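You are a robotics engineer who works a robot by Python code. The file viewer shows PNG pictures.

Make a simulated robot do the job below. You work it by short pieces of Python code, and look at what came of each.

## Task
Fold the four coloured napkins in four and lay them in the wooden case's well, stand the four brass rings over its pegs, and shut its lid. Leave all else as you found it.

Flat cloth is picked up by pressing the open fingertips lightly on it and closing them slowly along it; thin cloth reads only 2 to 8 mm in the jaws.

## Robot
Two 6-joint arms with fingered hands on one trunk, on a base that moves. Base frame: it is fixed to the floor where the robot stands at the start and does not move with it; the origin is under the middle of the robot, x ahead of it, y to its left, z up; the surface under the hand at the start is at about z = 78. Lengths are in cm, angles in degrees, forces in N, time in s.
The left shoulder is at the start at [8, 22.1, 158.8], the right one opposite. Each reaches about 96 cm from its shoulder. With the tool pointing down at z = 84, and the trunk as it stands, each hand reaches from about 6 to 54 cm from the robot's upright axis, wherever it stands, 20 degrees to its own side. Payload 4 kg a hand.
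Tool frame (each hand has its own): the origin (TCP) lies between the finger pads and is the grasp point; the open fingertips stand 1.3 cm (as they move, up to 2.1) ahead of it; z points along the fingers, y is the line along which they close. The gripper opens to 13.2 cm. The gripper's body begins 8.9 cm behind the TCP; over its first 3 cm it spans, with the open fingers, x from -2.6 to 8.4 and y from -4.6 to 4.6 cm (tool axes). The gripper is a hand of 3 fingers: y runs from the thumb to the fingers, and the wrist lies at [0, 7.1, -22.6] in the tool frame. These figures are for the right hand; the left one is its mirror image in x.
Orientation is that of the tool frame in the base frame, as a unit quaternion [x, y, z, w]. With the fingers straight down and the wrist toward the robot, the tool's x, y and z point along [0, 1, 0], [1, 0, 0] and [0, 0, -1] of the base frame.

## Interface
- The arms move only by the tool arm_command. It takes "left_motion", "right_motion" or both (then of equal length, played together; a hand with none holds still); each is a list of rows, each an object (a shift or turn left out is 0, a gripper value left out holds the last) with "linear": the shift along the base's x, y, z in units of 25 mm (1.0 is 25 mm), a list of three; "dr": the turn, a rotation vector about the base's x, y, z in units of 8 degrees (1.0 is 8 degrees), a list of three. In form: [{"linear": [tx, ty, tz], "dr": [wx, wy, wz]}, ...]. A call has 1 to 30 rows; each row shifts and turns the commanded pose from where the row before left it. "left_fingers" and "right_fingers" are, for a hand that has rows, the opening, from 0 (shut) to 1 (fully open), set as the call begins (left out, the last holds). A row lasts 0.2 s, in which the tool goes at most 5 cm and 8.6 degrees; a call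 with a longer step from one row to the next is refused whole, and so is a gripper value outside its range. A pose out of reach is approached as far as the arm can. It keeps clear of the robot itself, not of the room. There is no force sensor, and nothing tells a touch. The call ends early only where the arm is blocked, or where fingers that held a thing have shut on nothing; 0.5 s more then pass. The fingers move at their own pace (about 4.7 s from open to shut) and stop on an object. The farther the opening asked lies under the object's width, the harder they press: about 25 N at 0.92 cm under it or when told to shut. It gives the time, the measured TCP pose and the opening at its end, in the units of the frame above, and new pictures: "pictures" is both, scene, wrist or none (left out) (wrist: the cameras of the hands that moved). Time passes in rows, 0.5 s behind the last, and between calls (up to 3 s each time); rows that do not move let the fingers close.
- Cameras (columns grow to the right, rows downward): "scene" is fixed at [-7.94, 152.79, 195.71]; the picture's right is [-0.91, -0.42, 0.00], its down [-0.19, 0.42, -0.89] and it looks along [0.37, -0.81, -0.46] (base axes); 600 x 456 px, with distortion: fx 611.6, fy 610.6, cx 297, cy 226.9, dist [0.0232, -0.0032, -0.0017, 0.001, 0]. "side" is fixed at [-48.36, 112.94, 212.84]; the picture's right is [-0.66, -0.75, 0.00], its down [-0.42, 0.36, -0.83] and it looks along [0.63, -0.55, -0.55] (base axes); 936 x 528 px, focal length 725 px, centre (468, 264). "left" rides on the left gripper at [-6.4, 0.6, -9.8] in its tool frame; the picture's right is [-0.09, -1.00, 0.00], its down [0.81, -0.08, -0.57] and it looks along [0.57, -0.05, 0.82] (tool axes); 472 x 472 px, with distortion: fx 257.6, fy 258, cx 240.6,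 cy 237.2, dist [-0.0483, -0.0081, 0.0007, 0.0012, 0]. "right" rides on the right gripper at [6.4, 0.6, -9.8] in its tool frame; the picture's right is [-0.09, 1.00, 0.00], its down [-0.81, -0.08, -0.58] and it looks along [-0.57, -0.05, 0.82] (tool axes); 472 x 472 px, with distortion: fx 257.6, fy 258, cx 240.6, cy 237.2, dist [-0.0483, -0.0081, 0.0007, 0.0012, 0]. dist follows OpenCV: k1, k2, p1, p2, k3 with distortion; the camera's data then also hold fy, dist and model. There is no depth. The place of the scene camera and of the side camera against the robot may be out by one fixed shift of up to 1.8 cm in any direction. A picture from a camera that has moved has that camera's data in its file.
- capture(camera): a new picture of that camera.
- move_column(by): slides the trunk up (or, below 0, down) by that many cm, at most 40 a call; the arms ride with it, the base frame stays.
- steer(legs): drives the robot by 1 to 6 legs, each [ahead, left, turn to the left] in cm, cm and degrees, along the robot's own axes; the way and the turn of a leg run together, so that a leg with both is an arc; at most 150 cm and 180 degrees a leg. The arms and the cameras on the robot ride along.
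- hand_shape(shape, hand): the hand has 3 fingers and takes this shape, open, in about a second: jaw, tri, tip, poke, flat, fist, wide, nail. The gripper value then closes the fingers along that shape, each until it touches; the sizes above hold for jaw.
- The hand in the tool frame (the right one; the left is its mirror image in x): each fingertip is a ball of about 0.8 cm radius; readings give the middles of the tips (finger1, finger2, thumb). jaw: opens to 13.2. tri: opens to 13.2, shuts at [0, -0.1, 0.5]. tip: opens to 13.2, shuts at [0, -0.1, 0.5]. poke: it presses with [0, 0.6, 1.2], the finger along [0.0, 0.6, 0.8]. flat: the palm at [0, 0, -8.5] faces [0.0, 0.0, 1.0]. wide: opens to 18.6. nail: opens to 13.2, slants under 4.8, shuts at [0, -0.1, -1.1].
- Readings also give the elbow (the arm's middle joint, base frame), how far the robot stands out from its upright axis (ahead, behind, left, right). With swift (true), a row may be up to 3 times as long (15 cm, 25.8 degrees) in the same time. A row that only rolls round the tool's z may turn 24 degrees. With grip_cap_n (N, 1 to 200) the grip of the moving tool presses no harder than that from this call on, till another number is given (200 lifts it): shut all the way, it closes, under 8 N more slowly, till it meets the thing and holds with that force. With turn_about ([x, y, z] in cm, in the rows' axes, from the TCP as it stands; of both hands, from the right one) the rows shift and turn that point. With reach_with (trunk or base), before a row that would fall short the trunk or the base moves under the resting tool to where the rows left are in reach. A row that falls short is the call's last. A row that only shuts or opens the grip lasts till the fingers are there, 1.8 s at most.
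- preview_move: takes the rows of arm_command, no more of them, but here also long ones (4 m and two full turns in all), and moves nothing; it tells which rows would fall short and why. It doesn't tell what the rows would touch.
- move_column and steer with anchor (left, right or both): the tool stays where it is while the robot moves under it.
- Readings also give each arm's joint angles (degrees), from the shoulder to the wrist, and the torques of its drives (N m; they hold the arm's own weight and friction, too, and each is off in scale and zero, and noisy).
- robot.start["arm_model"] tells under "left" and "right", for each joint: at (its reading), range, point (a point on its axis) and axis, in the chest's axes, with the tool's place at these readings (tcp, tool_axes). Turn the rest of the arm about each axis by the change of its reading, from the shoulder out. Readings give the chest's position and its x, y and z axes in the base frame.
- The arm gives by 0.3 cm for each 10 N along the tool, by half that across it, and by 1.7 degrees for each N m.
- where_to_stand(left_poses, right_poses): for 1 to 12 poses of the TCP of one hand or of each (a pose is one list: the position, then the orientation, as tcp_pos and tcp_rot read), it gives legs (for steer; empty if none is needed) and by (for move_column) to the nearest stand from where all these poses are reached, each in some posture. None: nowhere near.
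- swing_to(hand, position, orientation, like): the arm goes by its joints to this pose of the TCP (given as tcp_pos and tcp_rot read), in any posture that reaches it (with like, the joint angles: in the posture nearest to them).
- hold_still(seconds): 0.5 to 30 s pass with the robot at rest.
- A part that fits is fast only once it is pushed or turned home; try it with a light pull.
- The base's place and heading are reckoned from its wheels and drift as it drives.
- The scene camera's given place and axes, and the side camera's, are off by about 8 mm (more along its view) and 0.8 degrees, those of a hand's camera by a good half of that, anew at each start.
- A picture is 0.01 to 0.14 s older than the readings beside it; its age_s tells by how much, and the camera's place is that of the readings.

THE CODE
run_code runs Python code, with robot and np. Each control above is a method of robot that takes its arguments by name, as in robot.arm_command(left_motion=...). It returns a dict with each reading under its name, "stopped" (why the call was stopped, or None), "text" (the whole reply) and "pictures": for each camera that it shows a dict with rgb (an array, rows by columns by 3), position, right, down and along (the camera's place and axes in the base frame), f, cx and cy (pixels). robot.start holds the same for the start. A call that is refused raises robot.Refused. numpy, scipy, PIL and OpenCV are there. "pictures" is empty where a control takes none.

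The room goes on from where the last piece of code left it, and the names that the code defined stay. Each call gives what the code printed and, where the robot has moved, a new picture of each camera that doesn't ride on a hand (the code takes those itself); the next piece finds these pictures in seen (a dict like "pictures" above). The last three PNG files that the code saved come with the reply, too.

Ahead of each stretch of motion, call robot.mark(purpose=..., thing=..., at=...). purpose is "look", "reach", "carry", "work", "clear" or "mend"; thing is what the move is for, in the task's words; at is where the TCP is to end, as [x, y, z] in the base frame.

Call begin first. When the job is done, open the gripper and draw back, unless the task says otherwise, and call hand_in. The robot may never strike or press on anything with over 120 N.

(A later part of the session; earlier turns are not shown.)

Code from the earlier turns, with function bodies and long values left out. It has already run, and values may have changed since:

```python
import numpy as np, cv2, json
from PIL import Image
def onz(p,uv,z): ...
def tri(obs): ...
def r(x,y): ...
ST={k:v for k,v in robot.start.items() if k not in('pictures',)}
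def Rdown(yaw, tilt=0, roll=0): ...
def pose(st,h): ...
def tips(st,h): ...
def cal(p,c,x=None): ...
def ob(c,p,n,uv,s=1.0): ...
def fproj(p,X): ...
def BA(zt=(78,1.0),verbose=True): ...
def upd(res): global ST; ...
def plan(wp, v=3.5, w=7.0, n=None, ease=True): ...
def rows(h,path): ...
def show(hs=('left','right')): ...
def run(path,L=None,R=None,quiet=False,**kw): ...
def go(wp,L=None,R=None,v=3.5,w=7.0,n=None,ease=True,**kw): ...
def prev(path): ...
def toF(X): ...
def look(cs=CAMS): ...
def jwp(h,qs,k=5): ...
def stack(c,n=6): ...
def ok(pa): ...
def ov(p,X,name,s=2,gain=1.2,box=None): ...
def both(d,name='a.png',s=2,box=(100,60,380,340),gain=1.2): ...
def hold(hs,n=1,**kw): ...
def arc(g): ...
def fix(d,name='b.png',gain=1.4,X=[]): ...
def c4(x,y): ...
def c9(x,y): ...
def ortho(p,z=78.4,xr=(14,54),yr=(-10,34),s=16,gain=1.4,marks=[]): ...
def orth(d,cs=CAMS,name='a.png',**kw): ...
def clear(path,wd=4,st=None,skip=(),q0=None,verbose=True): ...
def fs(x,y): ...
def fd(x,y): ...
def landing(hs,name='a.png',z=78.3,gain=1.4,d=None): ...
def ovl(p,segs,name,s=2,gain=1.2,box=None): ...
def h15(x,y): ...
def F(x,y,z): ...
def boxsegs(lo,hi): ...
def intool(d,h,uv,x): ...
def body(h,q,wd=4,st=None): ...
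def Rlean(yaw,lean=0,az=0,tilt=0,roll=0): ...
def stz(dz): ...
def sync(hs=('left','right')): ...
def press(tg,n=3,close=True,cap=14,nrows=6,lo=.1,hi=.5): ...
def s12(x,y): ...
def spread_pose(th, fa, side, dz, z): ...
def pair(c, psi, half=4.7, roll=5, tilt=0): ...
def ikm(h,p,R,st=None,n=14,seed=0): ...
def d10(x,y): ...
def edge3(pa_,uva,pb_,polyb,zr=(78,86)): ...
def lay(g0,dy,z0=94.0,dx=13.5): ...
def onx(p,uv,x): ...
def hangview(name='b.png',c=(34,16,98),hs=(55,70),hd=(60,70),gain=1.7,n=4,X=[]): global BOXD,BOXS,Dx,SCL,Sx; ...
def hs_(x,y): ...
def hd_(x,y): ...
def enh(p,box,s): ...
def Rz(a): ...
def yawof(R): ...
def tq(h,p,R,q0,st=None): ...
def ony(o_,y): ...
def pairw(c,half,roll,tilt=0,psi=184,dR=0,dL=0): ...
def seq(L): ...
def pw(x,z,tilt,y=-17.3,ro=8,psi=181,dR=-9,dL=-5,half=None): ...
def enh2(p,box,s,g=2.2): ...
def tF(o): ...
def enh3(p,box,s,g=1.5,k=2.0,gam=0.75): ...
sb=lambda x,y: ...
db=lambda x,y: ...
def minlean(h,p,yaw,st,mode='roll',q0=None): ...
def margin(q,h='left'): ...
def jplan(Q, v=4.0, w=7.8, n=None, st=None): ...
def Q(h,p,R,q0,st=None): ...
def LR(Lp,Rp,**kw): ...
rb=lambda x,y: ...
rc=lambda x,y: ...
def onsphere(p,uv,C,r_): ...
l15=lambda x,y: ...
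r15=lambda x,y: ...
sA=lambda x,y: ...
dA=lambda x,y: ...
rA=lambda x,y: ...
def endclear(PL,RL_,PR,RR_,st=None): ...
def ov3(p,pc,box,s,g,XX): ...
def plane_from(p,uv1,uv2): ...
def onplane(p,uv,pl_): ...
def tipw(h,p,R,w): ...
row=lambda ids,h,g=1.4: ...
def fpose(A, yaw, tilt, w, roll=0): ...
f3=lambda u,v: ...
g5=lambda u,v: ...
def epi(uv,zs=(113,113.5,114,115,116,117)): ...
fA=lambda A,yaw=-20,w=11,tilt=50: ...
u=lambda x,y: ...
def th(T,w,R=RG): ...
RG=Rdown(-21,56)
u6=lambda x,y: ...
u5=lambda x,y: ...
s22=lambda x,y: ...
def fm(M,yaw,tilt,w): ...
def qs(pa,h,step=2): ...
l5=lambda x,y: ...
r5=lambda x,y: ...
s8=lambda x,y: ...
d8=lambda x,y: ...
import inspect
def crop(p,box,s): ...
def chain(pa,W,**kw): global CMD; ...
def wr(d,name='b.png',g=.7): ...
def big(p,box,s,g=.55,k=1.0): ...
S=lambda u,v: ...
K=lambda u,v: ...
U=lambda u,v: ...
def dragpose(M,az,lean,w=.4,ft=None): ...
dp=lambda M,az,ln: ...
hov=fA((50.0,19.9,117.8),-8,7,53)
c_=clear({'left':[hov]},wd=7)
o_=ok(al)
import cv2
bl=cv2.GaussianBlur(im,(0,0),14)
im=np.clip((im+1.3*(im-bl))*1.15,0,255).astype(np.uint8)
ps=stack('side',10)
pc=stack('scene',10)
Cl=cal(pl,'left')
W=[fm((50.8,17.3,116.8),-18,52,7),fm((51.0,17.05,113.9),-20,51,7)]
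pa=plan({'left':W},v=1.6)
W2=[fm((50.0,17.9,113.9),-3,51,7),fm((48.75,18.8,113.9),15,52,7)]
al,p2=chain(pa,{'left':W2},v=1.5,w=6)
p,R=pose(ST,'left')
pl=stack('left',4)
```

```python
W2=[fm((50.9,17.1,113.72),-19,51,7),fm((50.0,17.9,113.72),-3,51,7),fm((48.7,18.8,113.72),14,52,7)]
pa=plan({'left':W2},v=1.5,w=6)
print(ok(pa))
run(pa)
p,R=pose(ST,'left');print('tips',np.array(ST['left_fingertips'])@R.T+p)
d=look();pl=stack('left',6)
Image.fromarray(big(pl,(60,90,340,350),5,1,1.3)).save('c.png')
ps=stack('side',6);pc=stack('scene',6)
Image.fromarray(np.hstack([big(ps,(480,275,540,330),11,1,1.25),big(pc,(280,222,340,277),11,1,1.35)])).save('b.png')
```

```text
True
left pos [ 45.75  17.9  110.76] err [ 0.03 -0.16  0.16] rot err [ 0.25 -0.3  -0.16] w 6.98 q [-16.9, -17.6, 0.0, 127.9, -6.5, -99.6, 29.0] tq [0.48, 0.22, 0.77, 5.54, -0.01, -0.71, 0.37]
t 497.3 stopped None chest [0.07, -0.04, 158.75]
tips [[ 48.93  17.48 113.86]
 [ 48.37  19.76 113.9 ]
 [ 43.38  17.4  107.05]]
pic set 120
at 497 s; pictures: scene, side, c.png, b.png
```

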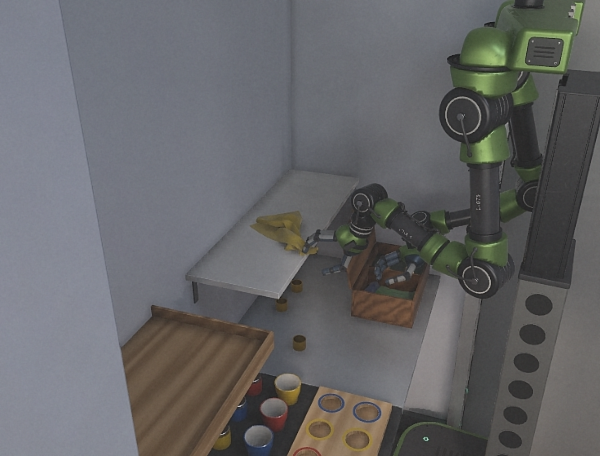

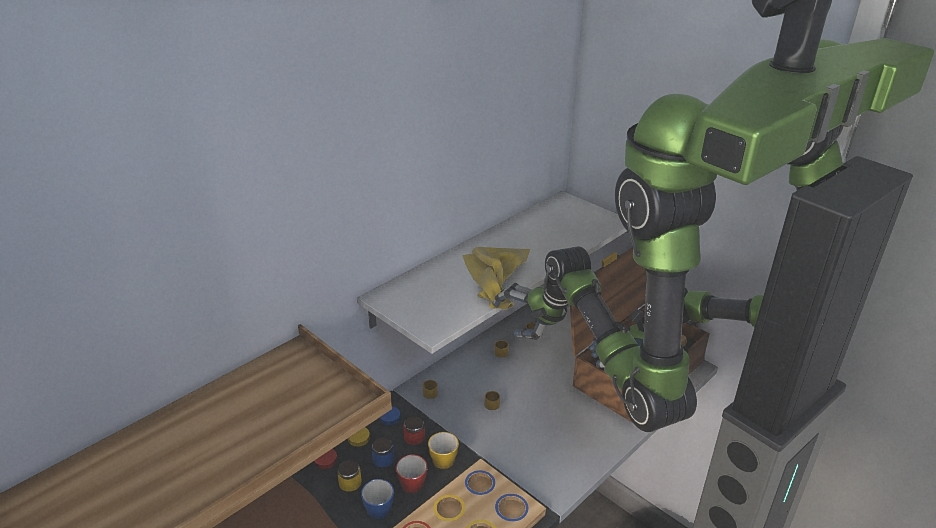

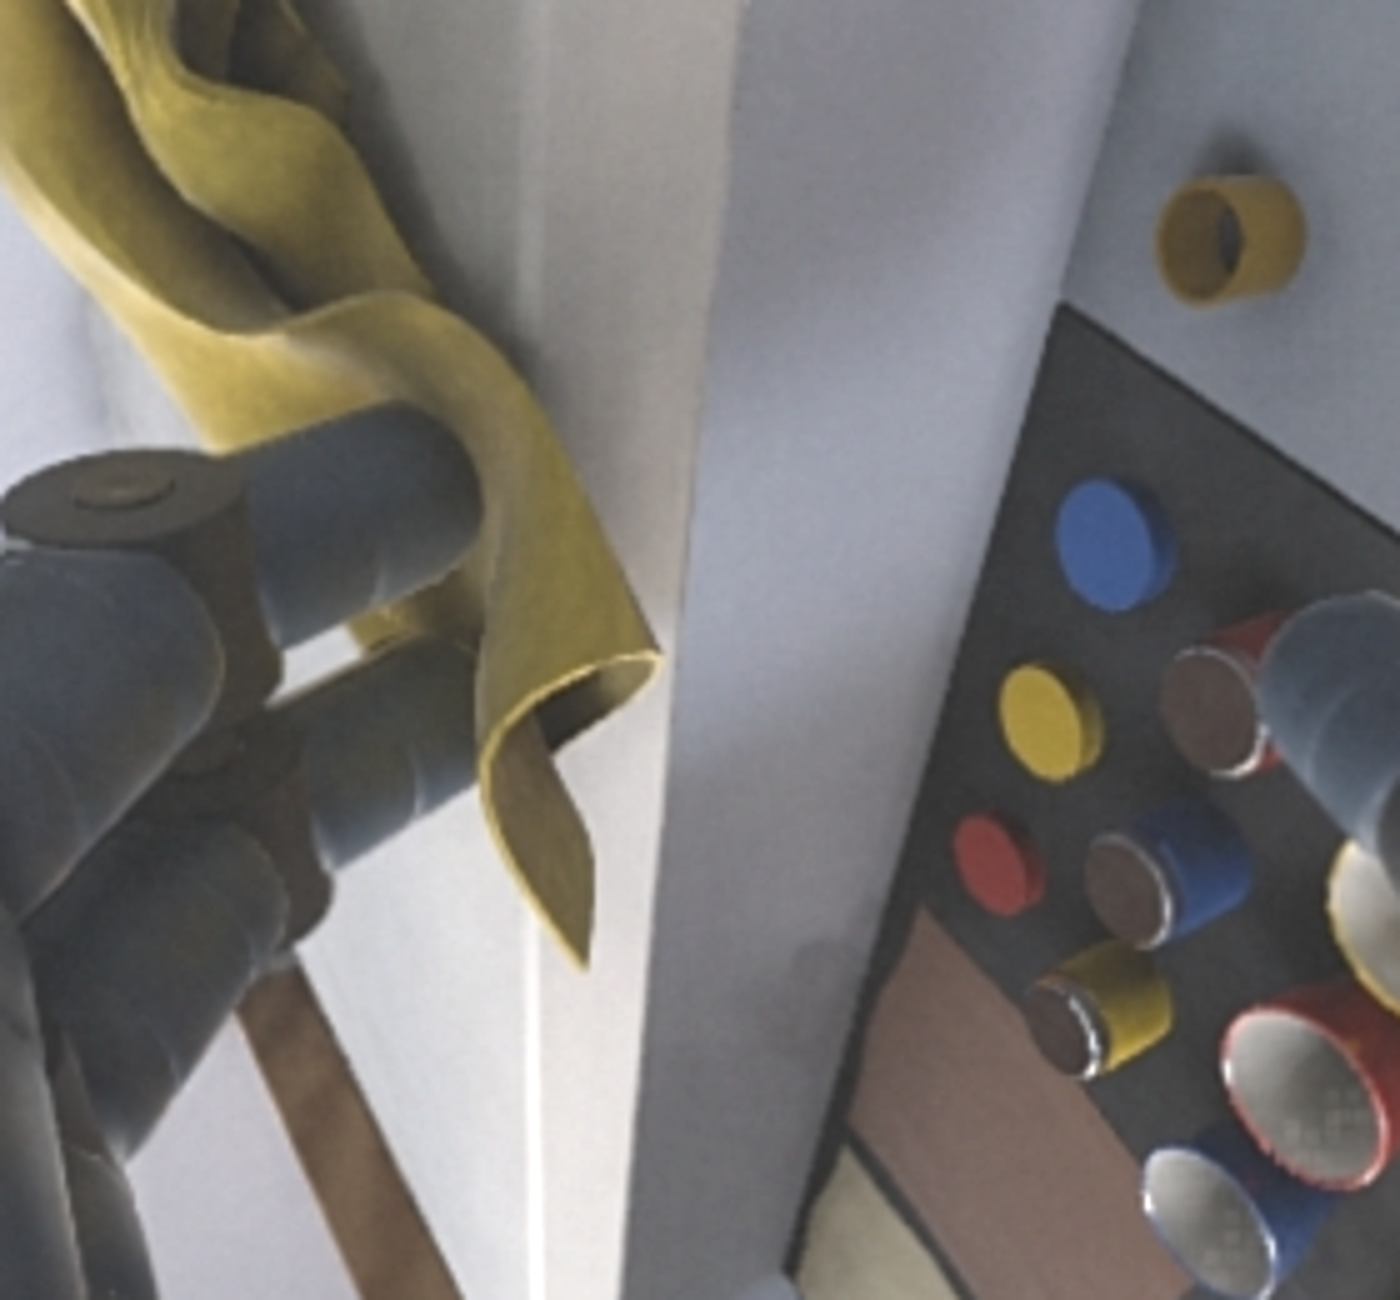

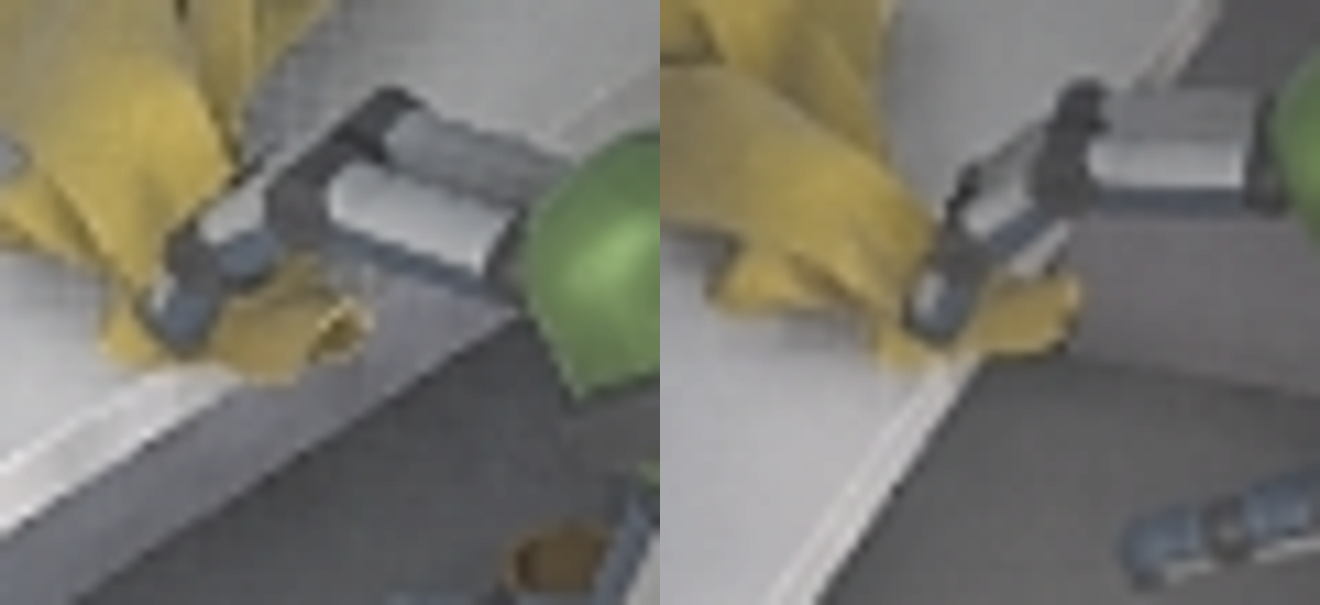

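```python
Cl=cal(pl,'left');Cs=cal(ps,'side');Cc=cal(pc,'scene')
U=lambda u,v:(60+u/5-.5,90+v/5-.5);S=lambda u,v:(480+u/11-.5,275+v/11-.5);K=lambda u,v:(280+(u-660)/11-.5,222+v/11-.5)
print('B1',tri([(Cl,U(585,970)),(Cs,S(293,383)),(Cc,K(1058,350))]),tri([(Cl,U(585,970)),(Cs,S(293,383))]))
print('arch',tri([(Cl,U(485,760)),(Cs,S(335,305))]))
print('B2',tri([(Cl,U(660,657)),(Cs,S(372,325))]))
print('leftedge',tri([(Cl,U(590,840)),(Cs,S(240,378))]))
for uv in [(535,1200),(535,900),(530,200)]: print('shelf edge',onz(Cl,U(*uv),113.0))
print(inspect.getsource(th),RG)
```

```text
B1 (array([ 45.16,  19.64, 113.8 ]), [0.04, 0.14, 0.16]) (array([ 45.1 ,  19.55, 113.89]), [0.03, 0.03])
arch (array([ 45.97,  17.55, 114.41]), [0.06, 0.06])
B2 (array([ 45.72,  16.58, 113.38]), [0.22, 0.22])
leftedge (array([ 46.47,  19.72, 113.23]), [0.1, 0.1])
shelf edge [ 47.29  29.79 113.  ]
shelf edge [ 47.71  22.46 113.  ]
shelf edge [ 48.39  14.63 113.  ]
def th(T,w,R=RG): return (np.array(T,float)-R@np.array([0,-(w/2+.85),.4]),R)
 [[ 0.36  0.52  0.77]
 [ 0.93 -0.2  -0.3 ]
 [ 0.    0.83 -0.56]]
at 497 s; pictures: none, as the robot has not moved
```

```python
robot.mark(purpose='reach',thing='yellow napkin',at=[46.5,18.4,113])
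# narrow from 7 to 2.5 (about 8 rows), the fingers staying where they press
ws=np.linspace(7,2.5,9)[1:]
pa={'left':[fm((48.7,18.8,113.78),14,52,w) for w in ws]}
T0=np.array([46.05,18.55,112.35])
al,p2=chain(pa,{'left':[th((46.1,18.2,111.5),2.5,Rdown(10,53)),th(T0,2.5,RG)]},v=1.0,w=6.5)
print(clear(p2,wd=2.5),ok(al))
print([tipw('left',p,R,2.5).tolist() for p,R in p2['left']])
run(al,L=2.5)
p,R=pose(ST,'left');print('tips',np.array(ST['left_fingertips'])@R.T+p)
d=look();pl=stack('left',6)
Image.fromarray(big(pl,(130,110,350,330),6,1,1.3)).save('d.png')
ps=stack('side',6);pc=stack('scene',6)
Image.fromarray(np.hstack([big(ps,(480,275,540,330),11,1,1.25),big(pc,(280,222,340,277),11,1,1.35)])).save('a.png')
```

```text
left 8 rows ikerr 0.0 qend [   4.  -17.    0.  132.    7. -100.  -23.] maxdq 9.0 {'shelf': (-0.1, 'f2', 0)}
between arms (18.1, 'tb', 'f1', 0)
0.48927022656205565 True
[[[48.4, 19.9, 114.2], [49.0, 17.6, 114.2], [46.1, 18.2, 110.9]], [[48.5, 19.8, 114.8], [48.9, 17.5, 114.8], [46.1, 18.2, 111.5]], [[48.6, 19.6, 115.1], [48.7, 17.3, 115.1], [46.1, 18.3, 111.8]], [[48.6, 19.5, 115.4], [48.5, 17.1, 115.4], [46.1, 18.3, 112.0]], [[48.7, 19.2, 115.6], [48.4, 16.9, 115.6], [46.0, 18.4, 112.2]], [[48.7, 19.0, 115.7], [48.1, 16.7, 115.7], [46.0, 18.5, 112.3]], [[48.7, 18.9, 115.8], [48.0, 16.6, 115.8], [46.0, 18.5, 112.3]], [[48.8, 18.8, 115.8], [47.9, 16.6, 115.8], [46.1, 18.6, 112.4]]]
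left pos [ 46.81  18.19 114.31] err [-0.03 -0.06 -0.  ] rot err [ 0.23  0.14 -0.02] w 2.48 q [3.0, -17.3, 0.0, 132.4, 6.3, -100.4, -22.1] tq [1.26, 2.29, 0.88, 8.15, 0.06, 0.57, 0.13]
t 501.0 stopped None chest [0.1, 0.01, 158.75]
tips [[ 47.88  16.41 115.77]
 [ 48.67  18.7  115.77]
 [ 46.    18.49 112.37]]
pic set 121
at 501 s; pictures: scene, side, d.png, a.png
```

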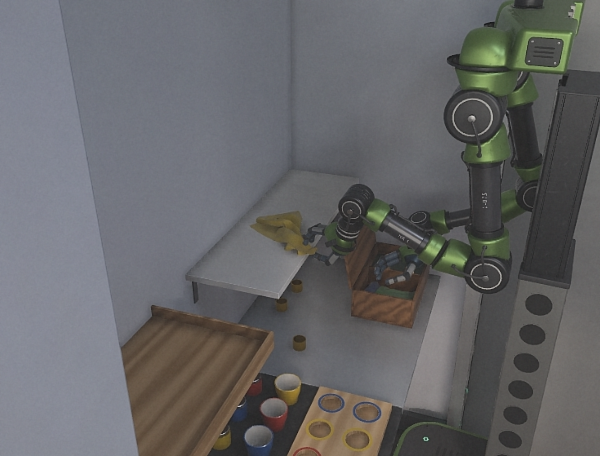

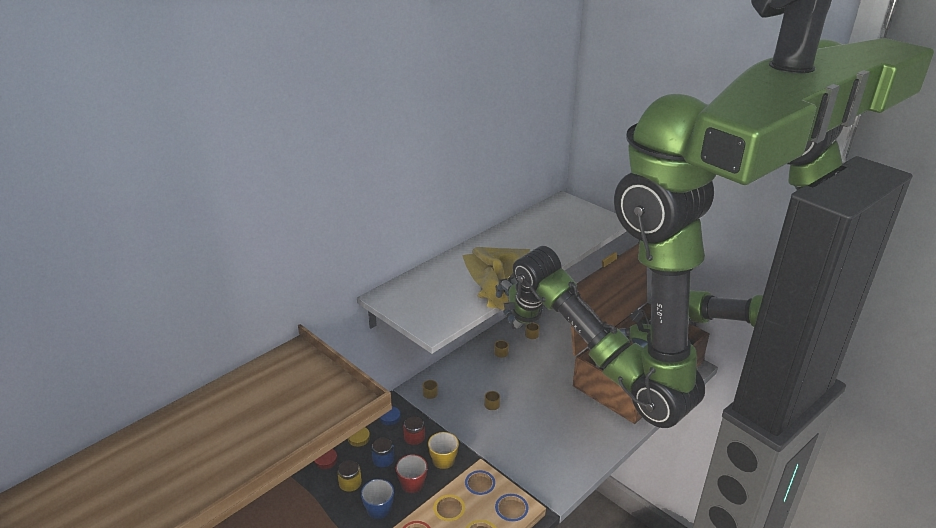

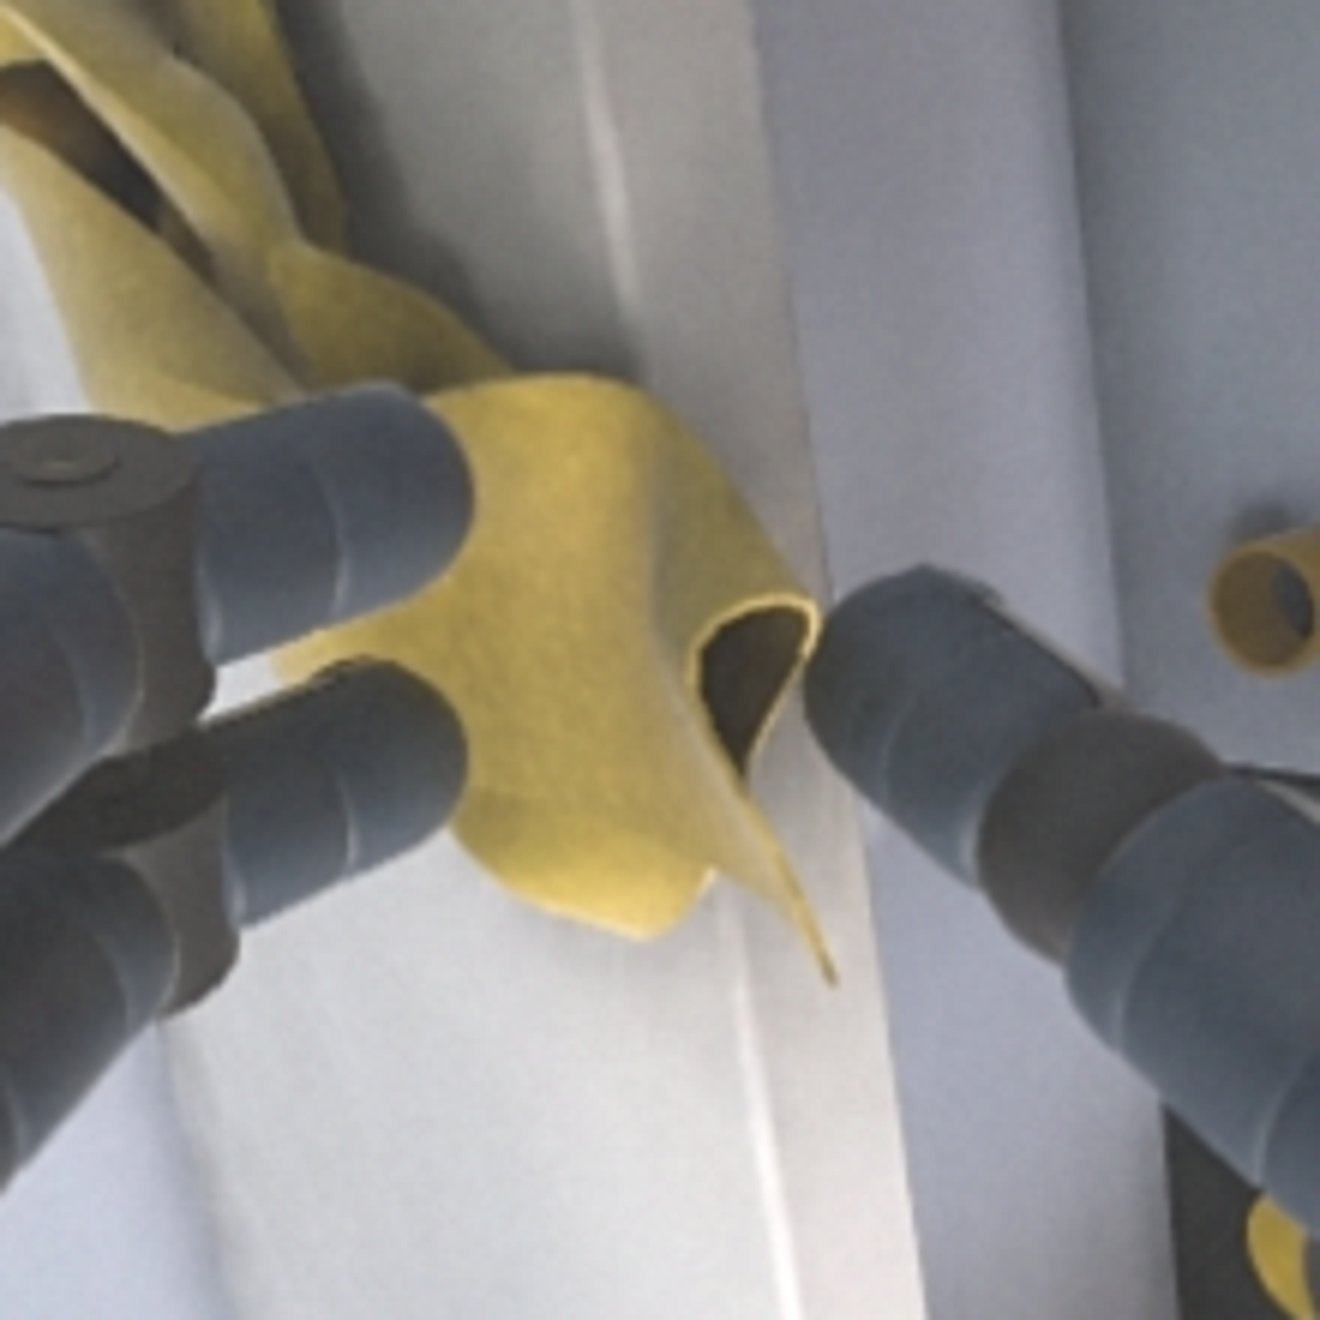

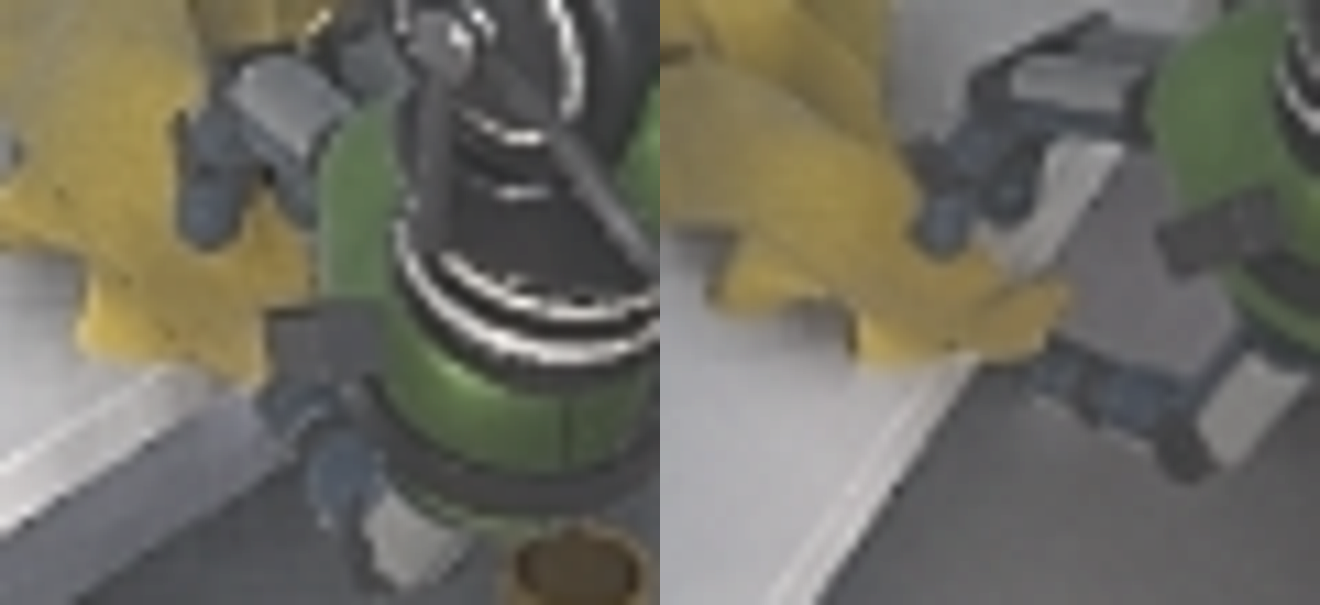

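```python
Cl=cal(pl,'left');Cs=cal(ps,'side');Cc=cal(pc,'scene')
U=lambda u,v:(130+u/6-.5,110+v/6-.5)
print('B1',tri([(Cl,U(833,985)),(Cs,S(260,388)),(Cc,K(1030,358))]))
print('arch',tri([(Cl,U(695,665)),(Cc,K(1058,282))]))
for uv in [(812,620),(780,705),(748,772),(712,875),(655,935)]: print('2nd',uv,onz(Cl,U(*uv),113.15),onz(Cl,U(*uv),113.5))
print(Cl['position'])
```

```text
B1 (array([ 45.55,  20.3 , 113.77]), [0.08, 0.19, 0.16])
arch (array([ 45.98,  17.83, 114.39]), [0.04, 0.04])
2nd (812, 620) [ 46.14  17.81 113.15] [ 45.7   17.68 113.5 ]
2nd (780, 705) [ 46.64  18.55 113.15] [ 46.17  18.38 113.5 ]
2nd (748, 772) [ 47.17  19.22 113.15] [ 46.67  19.01 113.5 ]
2nd (712, 875) [ 47.89  20.33 113.15] [ 47.35  20.07 113.5 ]
2nd (655, 935) [ 49.    21.25 113.15] [ 48.41  20.94 113.5 ]
[ 37.28  15.21 120.07]
at 501 s; pictures: none, as the robot has not moved
```

```python
RY=Rdown(-25,55)
T0=np.array([46.25,19.4,112.4])
pa=plan({'left':[th(T0,2.5,RY)]},n=2)
print(clear(pa,wd=2.5),ok(pa))
run(pa,quiet=True)
ws=[2.0,1.45,.9,.35,-.1,-.35]
pa={'left':[th(T0+[0,0,min(.3,.07*(i+1))],w,RY) for i,w in enumerate(ws)]}
run(pa,L=0,grip_cap_n=14)
print(ST['left_fingertips'])
p,R=pose(ST,'left');print('tips',np.array(ST['left_fingertips'])@R.T+p)
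d=look();pl=stack('left',6)
Image.fromarray(big(pl,(130,110,350,330),6,1,1.3)).save('c.png')
```

```text
left 2 rows ikerr 0.0 qend [   7.  -15.    0.  131.    8. -103.  -29.] maxdq 4.0 {'shelf': (0.6, 'th', 1)}
between arms (20.5, 'cam', 'cam', 0)
0.562479673545937 True
left pos [ 46.32  19.35 113.64] err [ 0.02 -0.02  0.16] rot err [ 0.07 -0.22  0.02] w 0.0 q [7.6, -17.1, 0.0, 131.3, 8.1, -101.1, -30.1] tq [0.22, 0.3, 0.61, 5.67, -0.41, -0.45, 0.2]
t 503.6 stopped None chest [0.06, -0.01, 158.76]
[[-1.19, 0.64, 0.63], [1.21, 0.77, 0.72], [-0.02, -0.47, 0.55]]
tips [[ 46.62  17.9  113.8 ]
 [ 47.77  20.01 113.86]
 [ 46.48  19.26 112.94]]
pic set 122
at 504 s; pictures: scene, side, c.png
```

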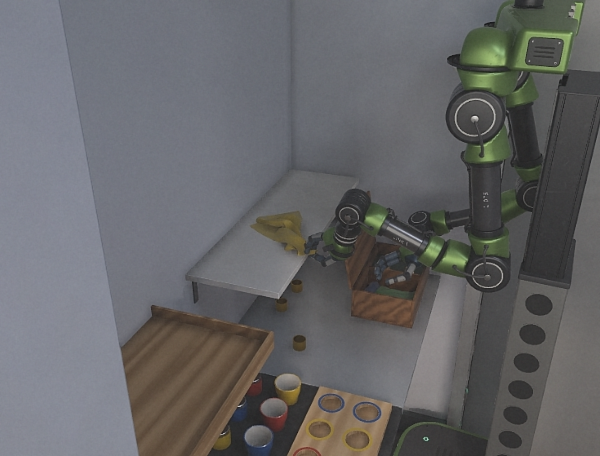

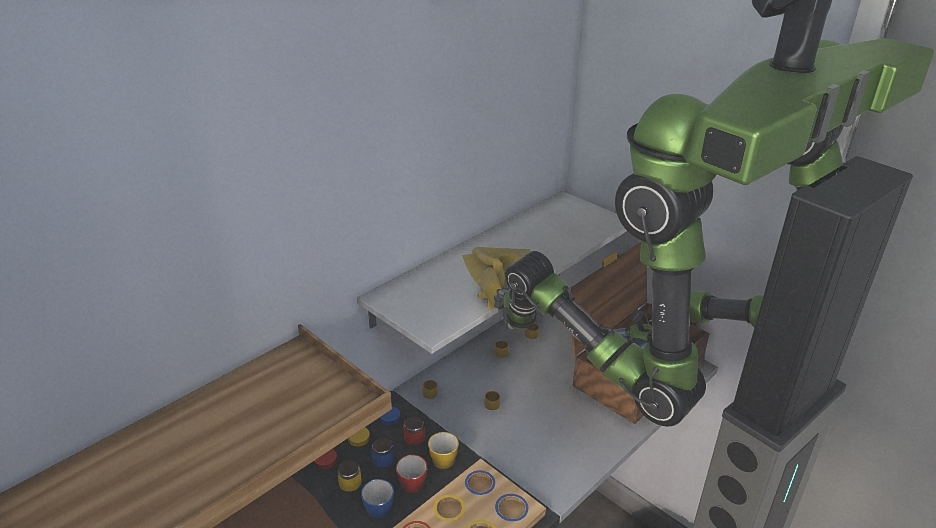

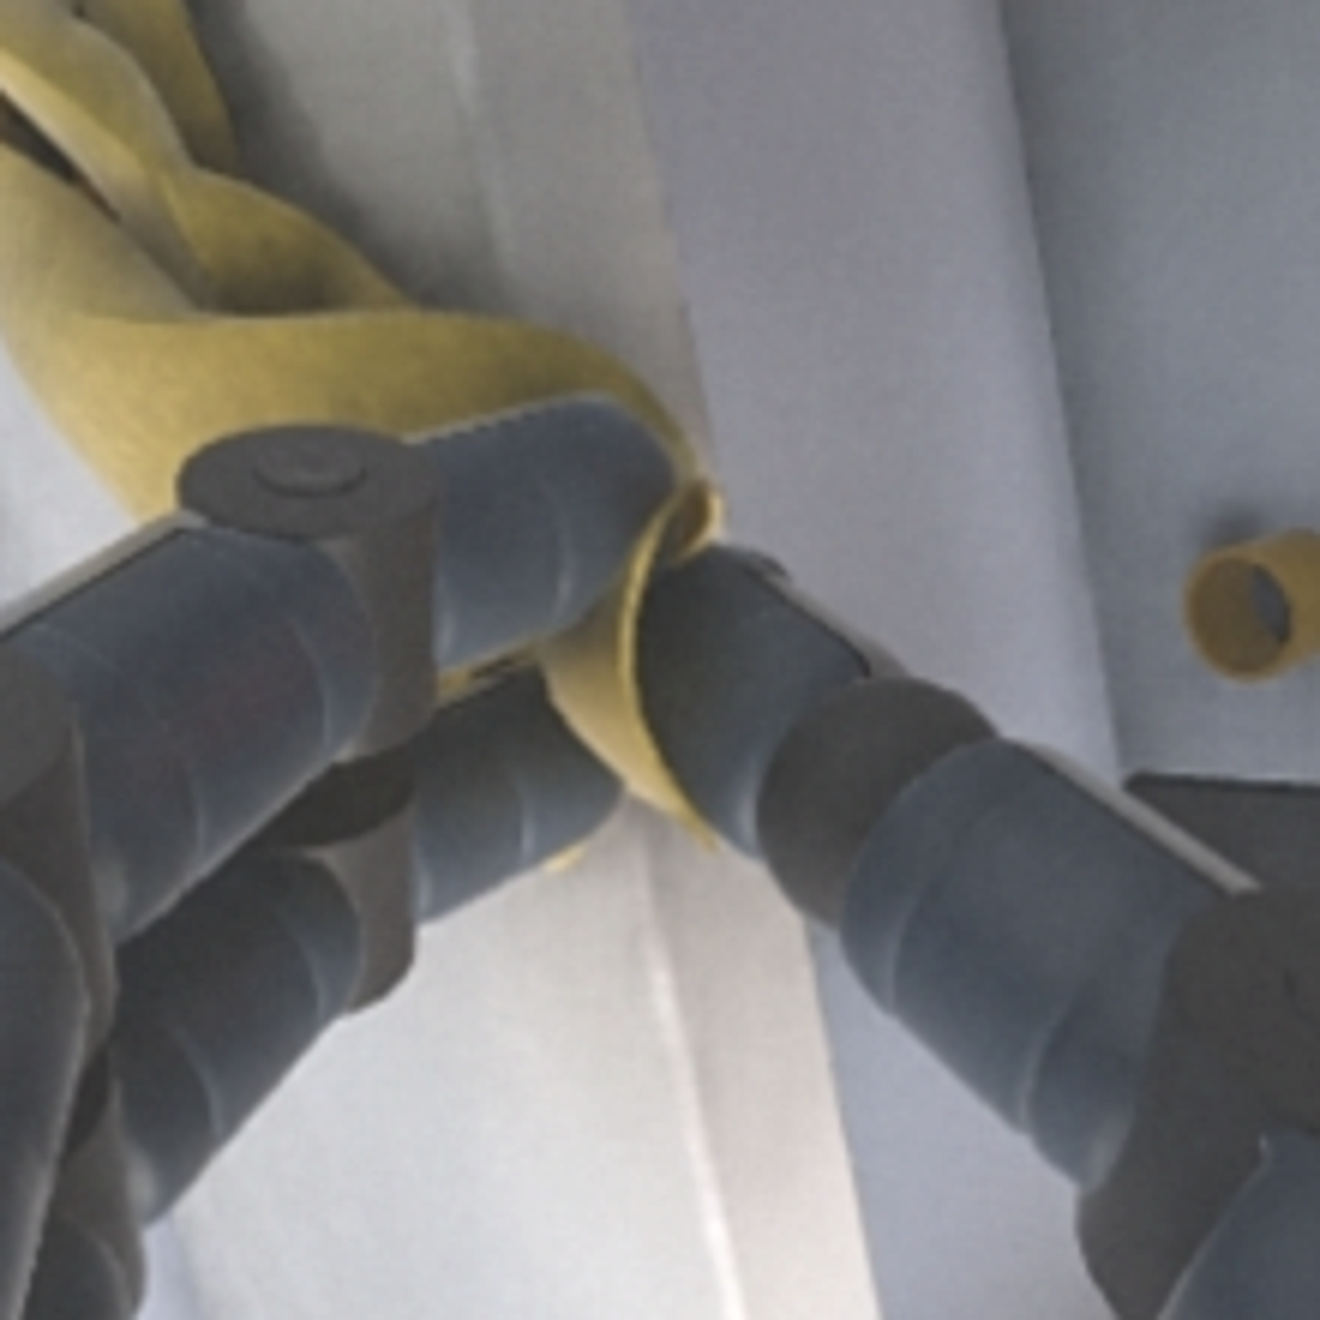

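```python
Lp=[(np.array([45.2,19.5,115.3]),Rdown(-22,55)),(np.array([41.5,20,116.3]),Rlean(-5,54,-10)),(np.array([37.5,19.7,116.3]),Rlean(40,47,0)),(np.array([35.3,18.3,116.5]),Rlean(85,25,-5)),(np.array([34,18,117]),Rlean(112,8,-60)),(np.array([34,18.3,117.3]),Rlean(132,8,-110))]
pa=plan({'left':Lp},v=2.0,w=7.5)
c_=clear(pa,wd=0);o_=ok(pa);print(c_,o_)
print([np.round(p,1) for p,R in pa['left'][:10]])
robot.mark(purpose='carry',thing='yellow napkin',at=[34,18.3,117.3])
pA={'left':pa['left'][:7]};pB={'left':pa['left'][7:]}
if o_:
    run(pA);print(ST['left_fingertips'])
    d=look();pl=stack('left',4)
    Image.fromarray(big(pl,(60,30,360,330),4,1,1.3)).save('d.png')
    Image.fromarray(np.hstack([big(d['side'],(460,240,560,340),7,1,1.25),big(d['scene'],(250,195,350,295),7,1,1.35)])).save('b.png')
```

```text
left 28 rows ikerr 0.0 qend [  11.  -16.    0.  143.   41. -102.  141.] maxdq 8.0 {'shelf': (0.4, 'f1', 0)}
between arms (18.8, 'tb', 'cam', 15)
1.6815505257600418 True
[array([ 46. ,  19.4, 114.1]), array([ 45.3,  19.5, 115.2]), array([ 43.8,  19.7, 115.9]), array([ 42. ,  20. , 116.3]), array([ 41. ,  20. , 116.3]), array([ 40.2,  20. , 116.3]), array([ 39.5,  19.9, 116.3]), array([ 38.8,  19.9, 116.3]), array([ 38.3,  19.8, 116.3]), array([ 37.9,  19.8, 116.3])]
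left pos [ 39.38  19.9  116.29] err [-0.08 -0.04 -0.01] rot err [ 0.14 -0.08 -0.17] w 0.0 q [4.4, -28.0, 0.0, 144.1, 14.4, -104.6, 8.1] tq [0.95, -1.1, 0.29, 8.48, 0.15, 0.5, 0.23]
t 505.6 stopped None chest [0.02, -0.0, 158.75]
[[-1.15, 0.68, 0.76], [1.19, 0.41, 0.59], [-0.01, -0.4, 0.48]]
pic set 123
at 506 s; pictures: scene, side, d.png, b.png
```

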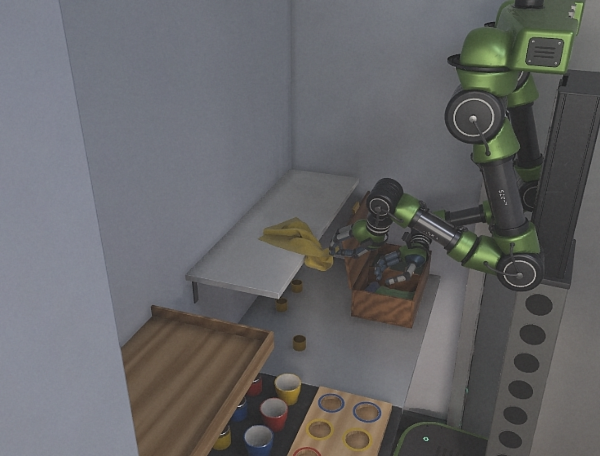

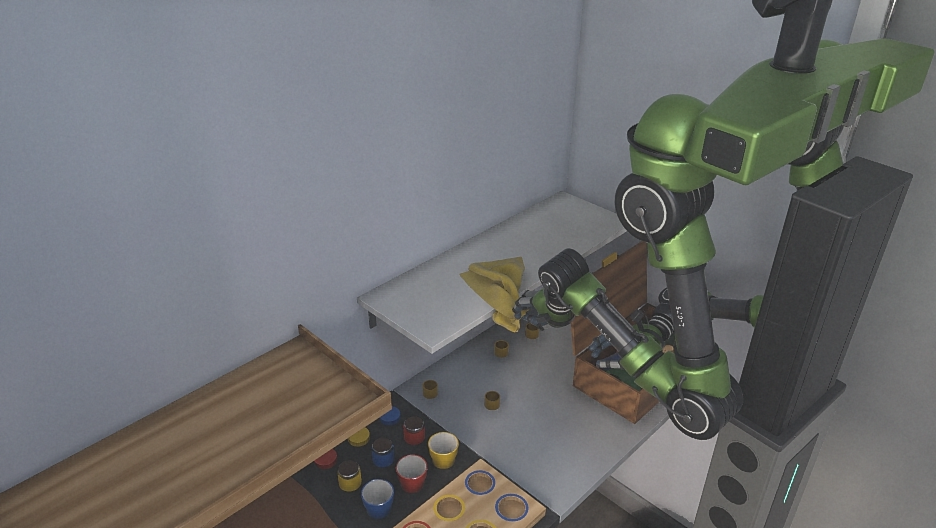

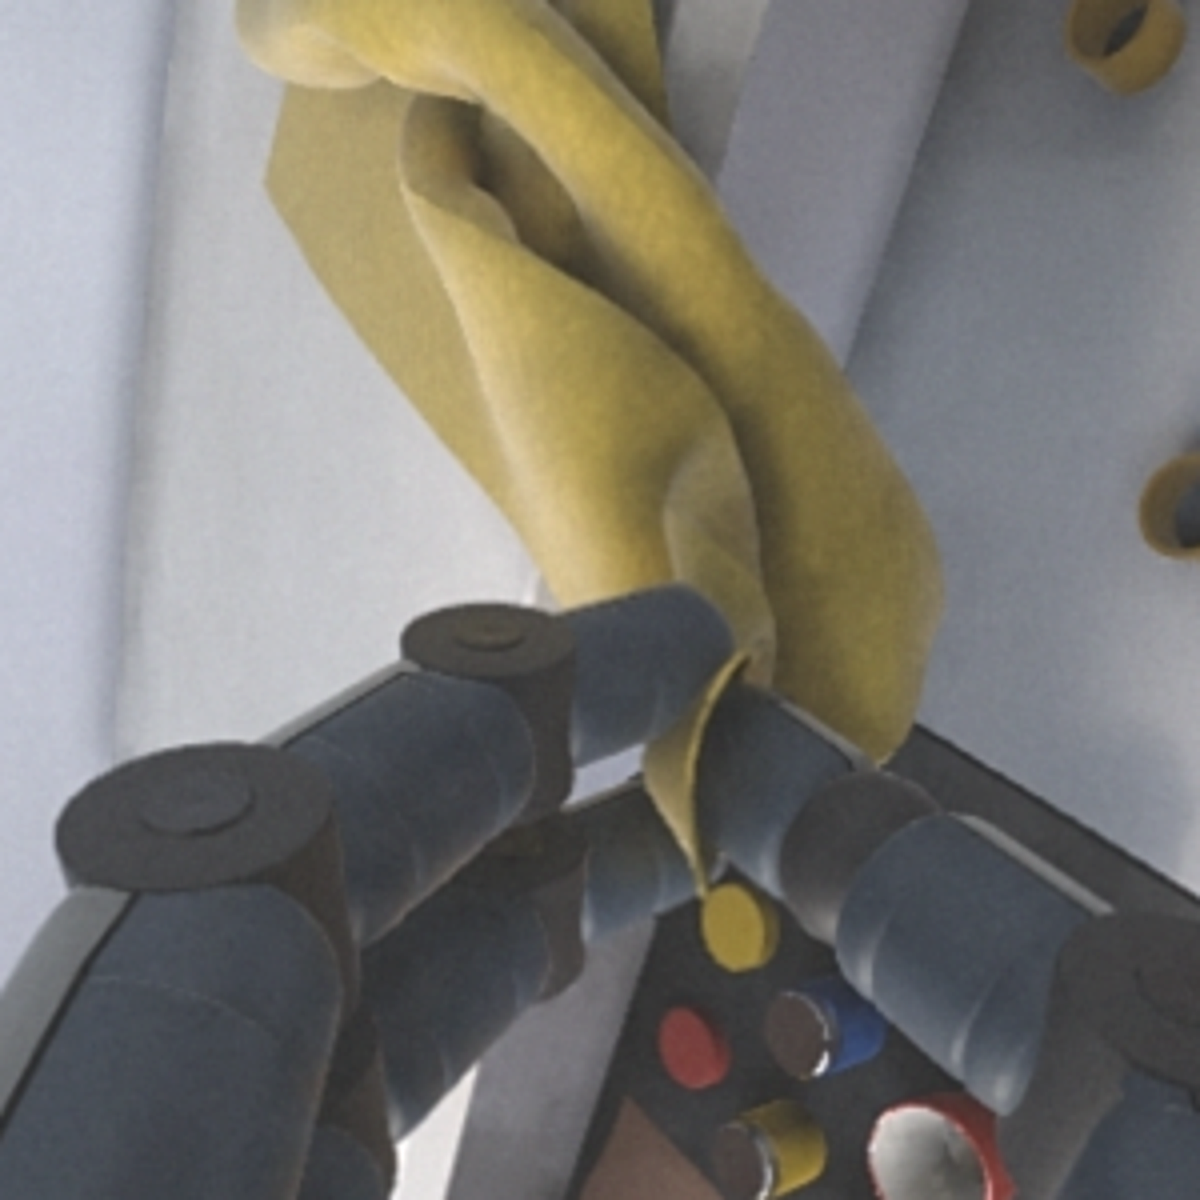

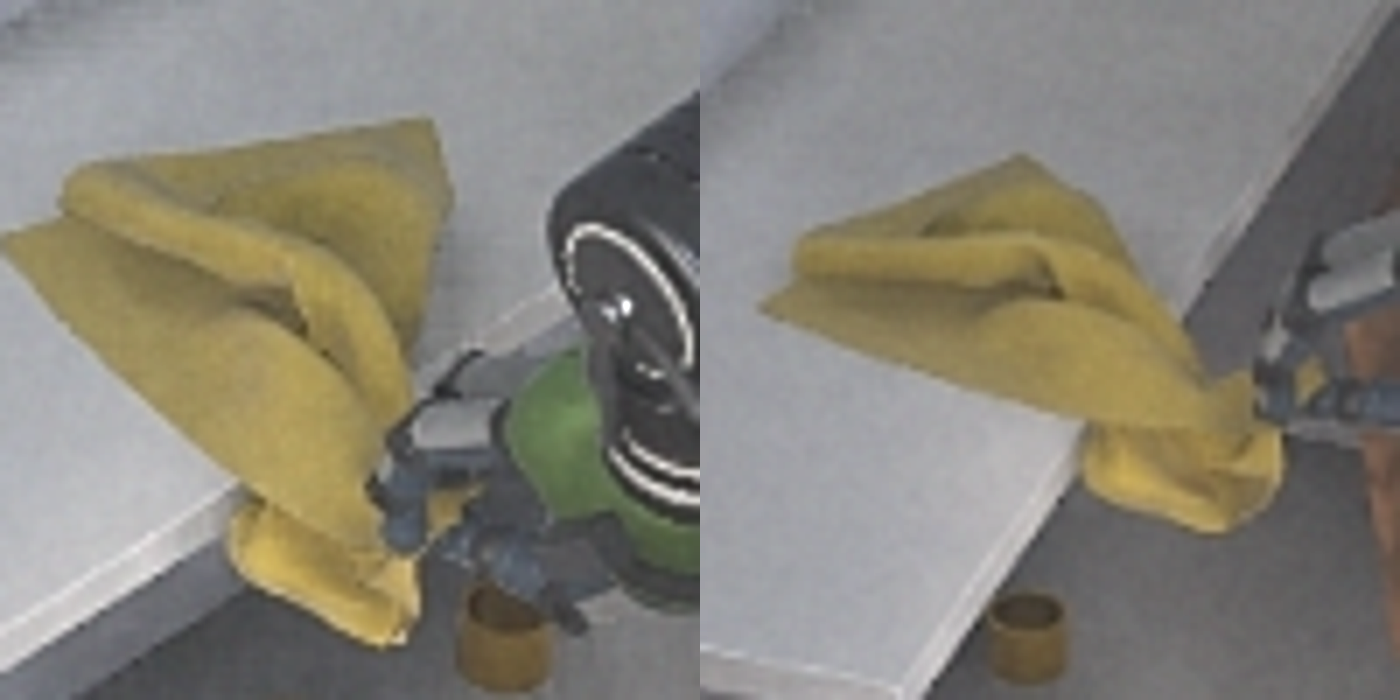

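```python
run(pB);print(ST['left_fingertips'])
d=look()
def hangpics(d,name='a.png'):
    A=big(d['side'],(470,270,630,460),5,.9,1.15);B=big(d['scene'],(280,200,420,390),5,.9,1.2)
    Image.fromarray(np.hstack([A,B])).save(name)
hangpics(d);wr(d,g=.9)
```

```text
left pos [ 34.04  18.31 117.31] err [0.04 0.01 0.01] rot err [-0.01 -0.09  0.07] w 0.0 q [11.1, -16.4, 0.0, 143.3, 40.9, -102.0, 141.4] tq [0.17, 1.77, 0.71, 7.81, 0.15, 0.54, 0.24]
t 510.5 stopped None chest [0.09, 0.01, 158.75]
[[-1.15, 0.68, 0.76], [1.22, 0.31, 0.53], [0.05, -0.24, 0.42]]
pic set 124
at 511 s; pictures: scene, side, a.png, b.png
```

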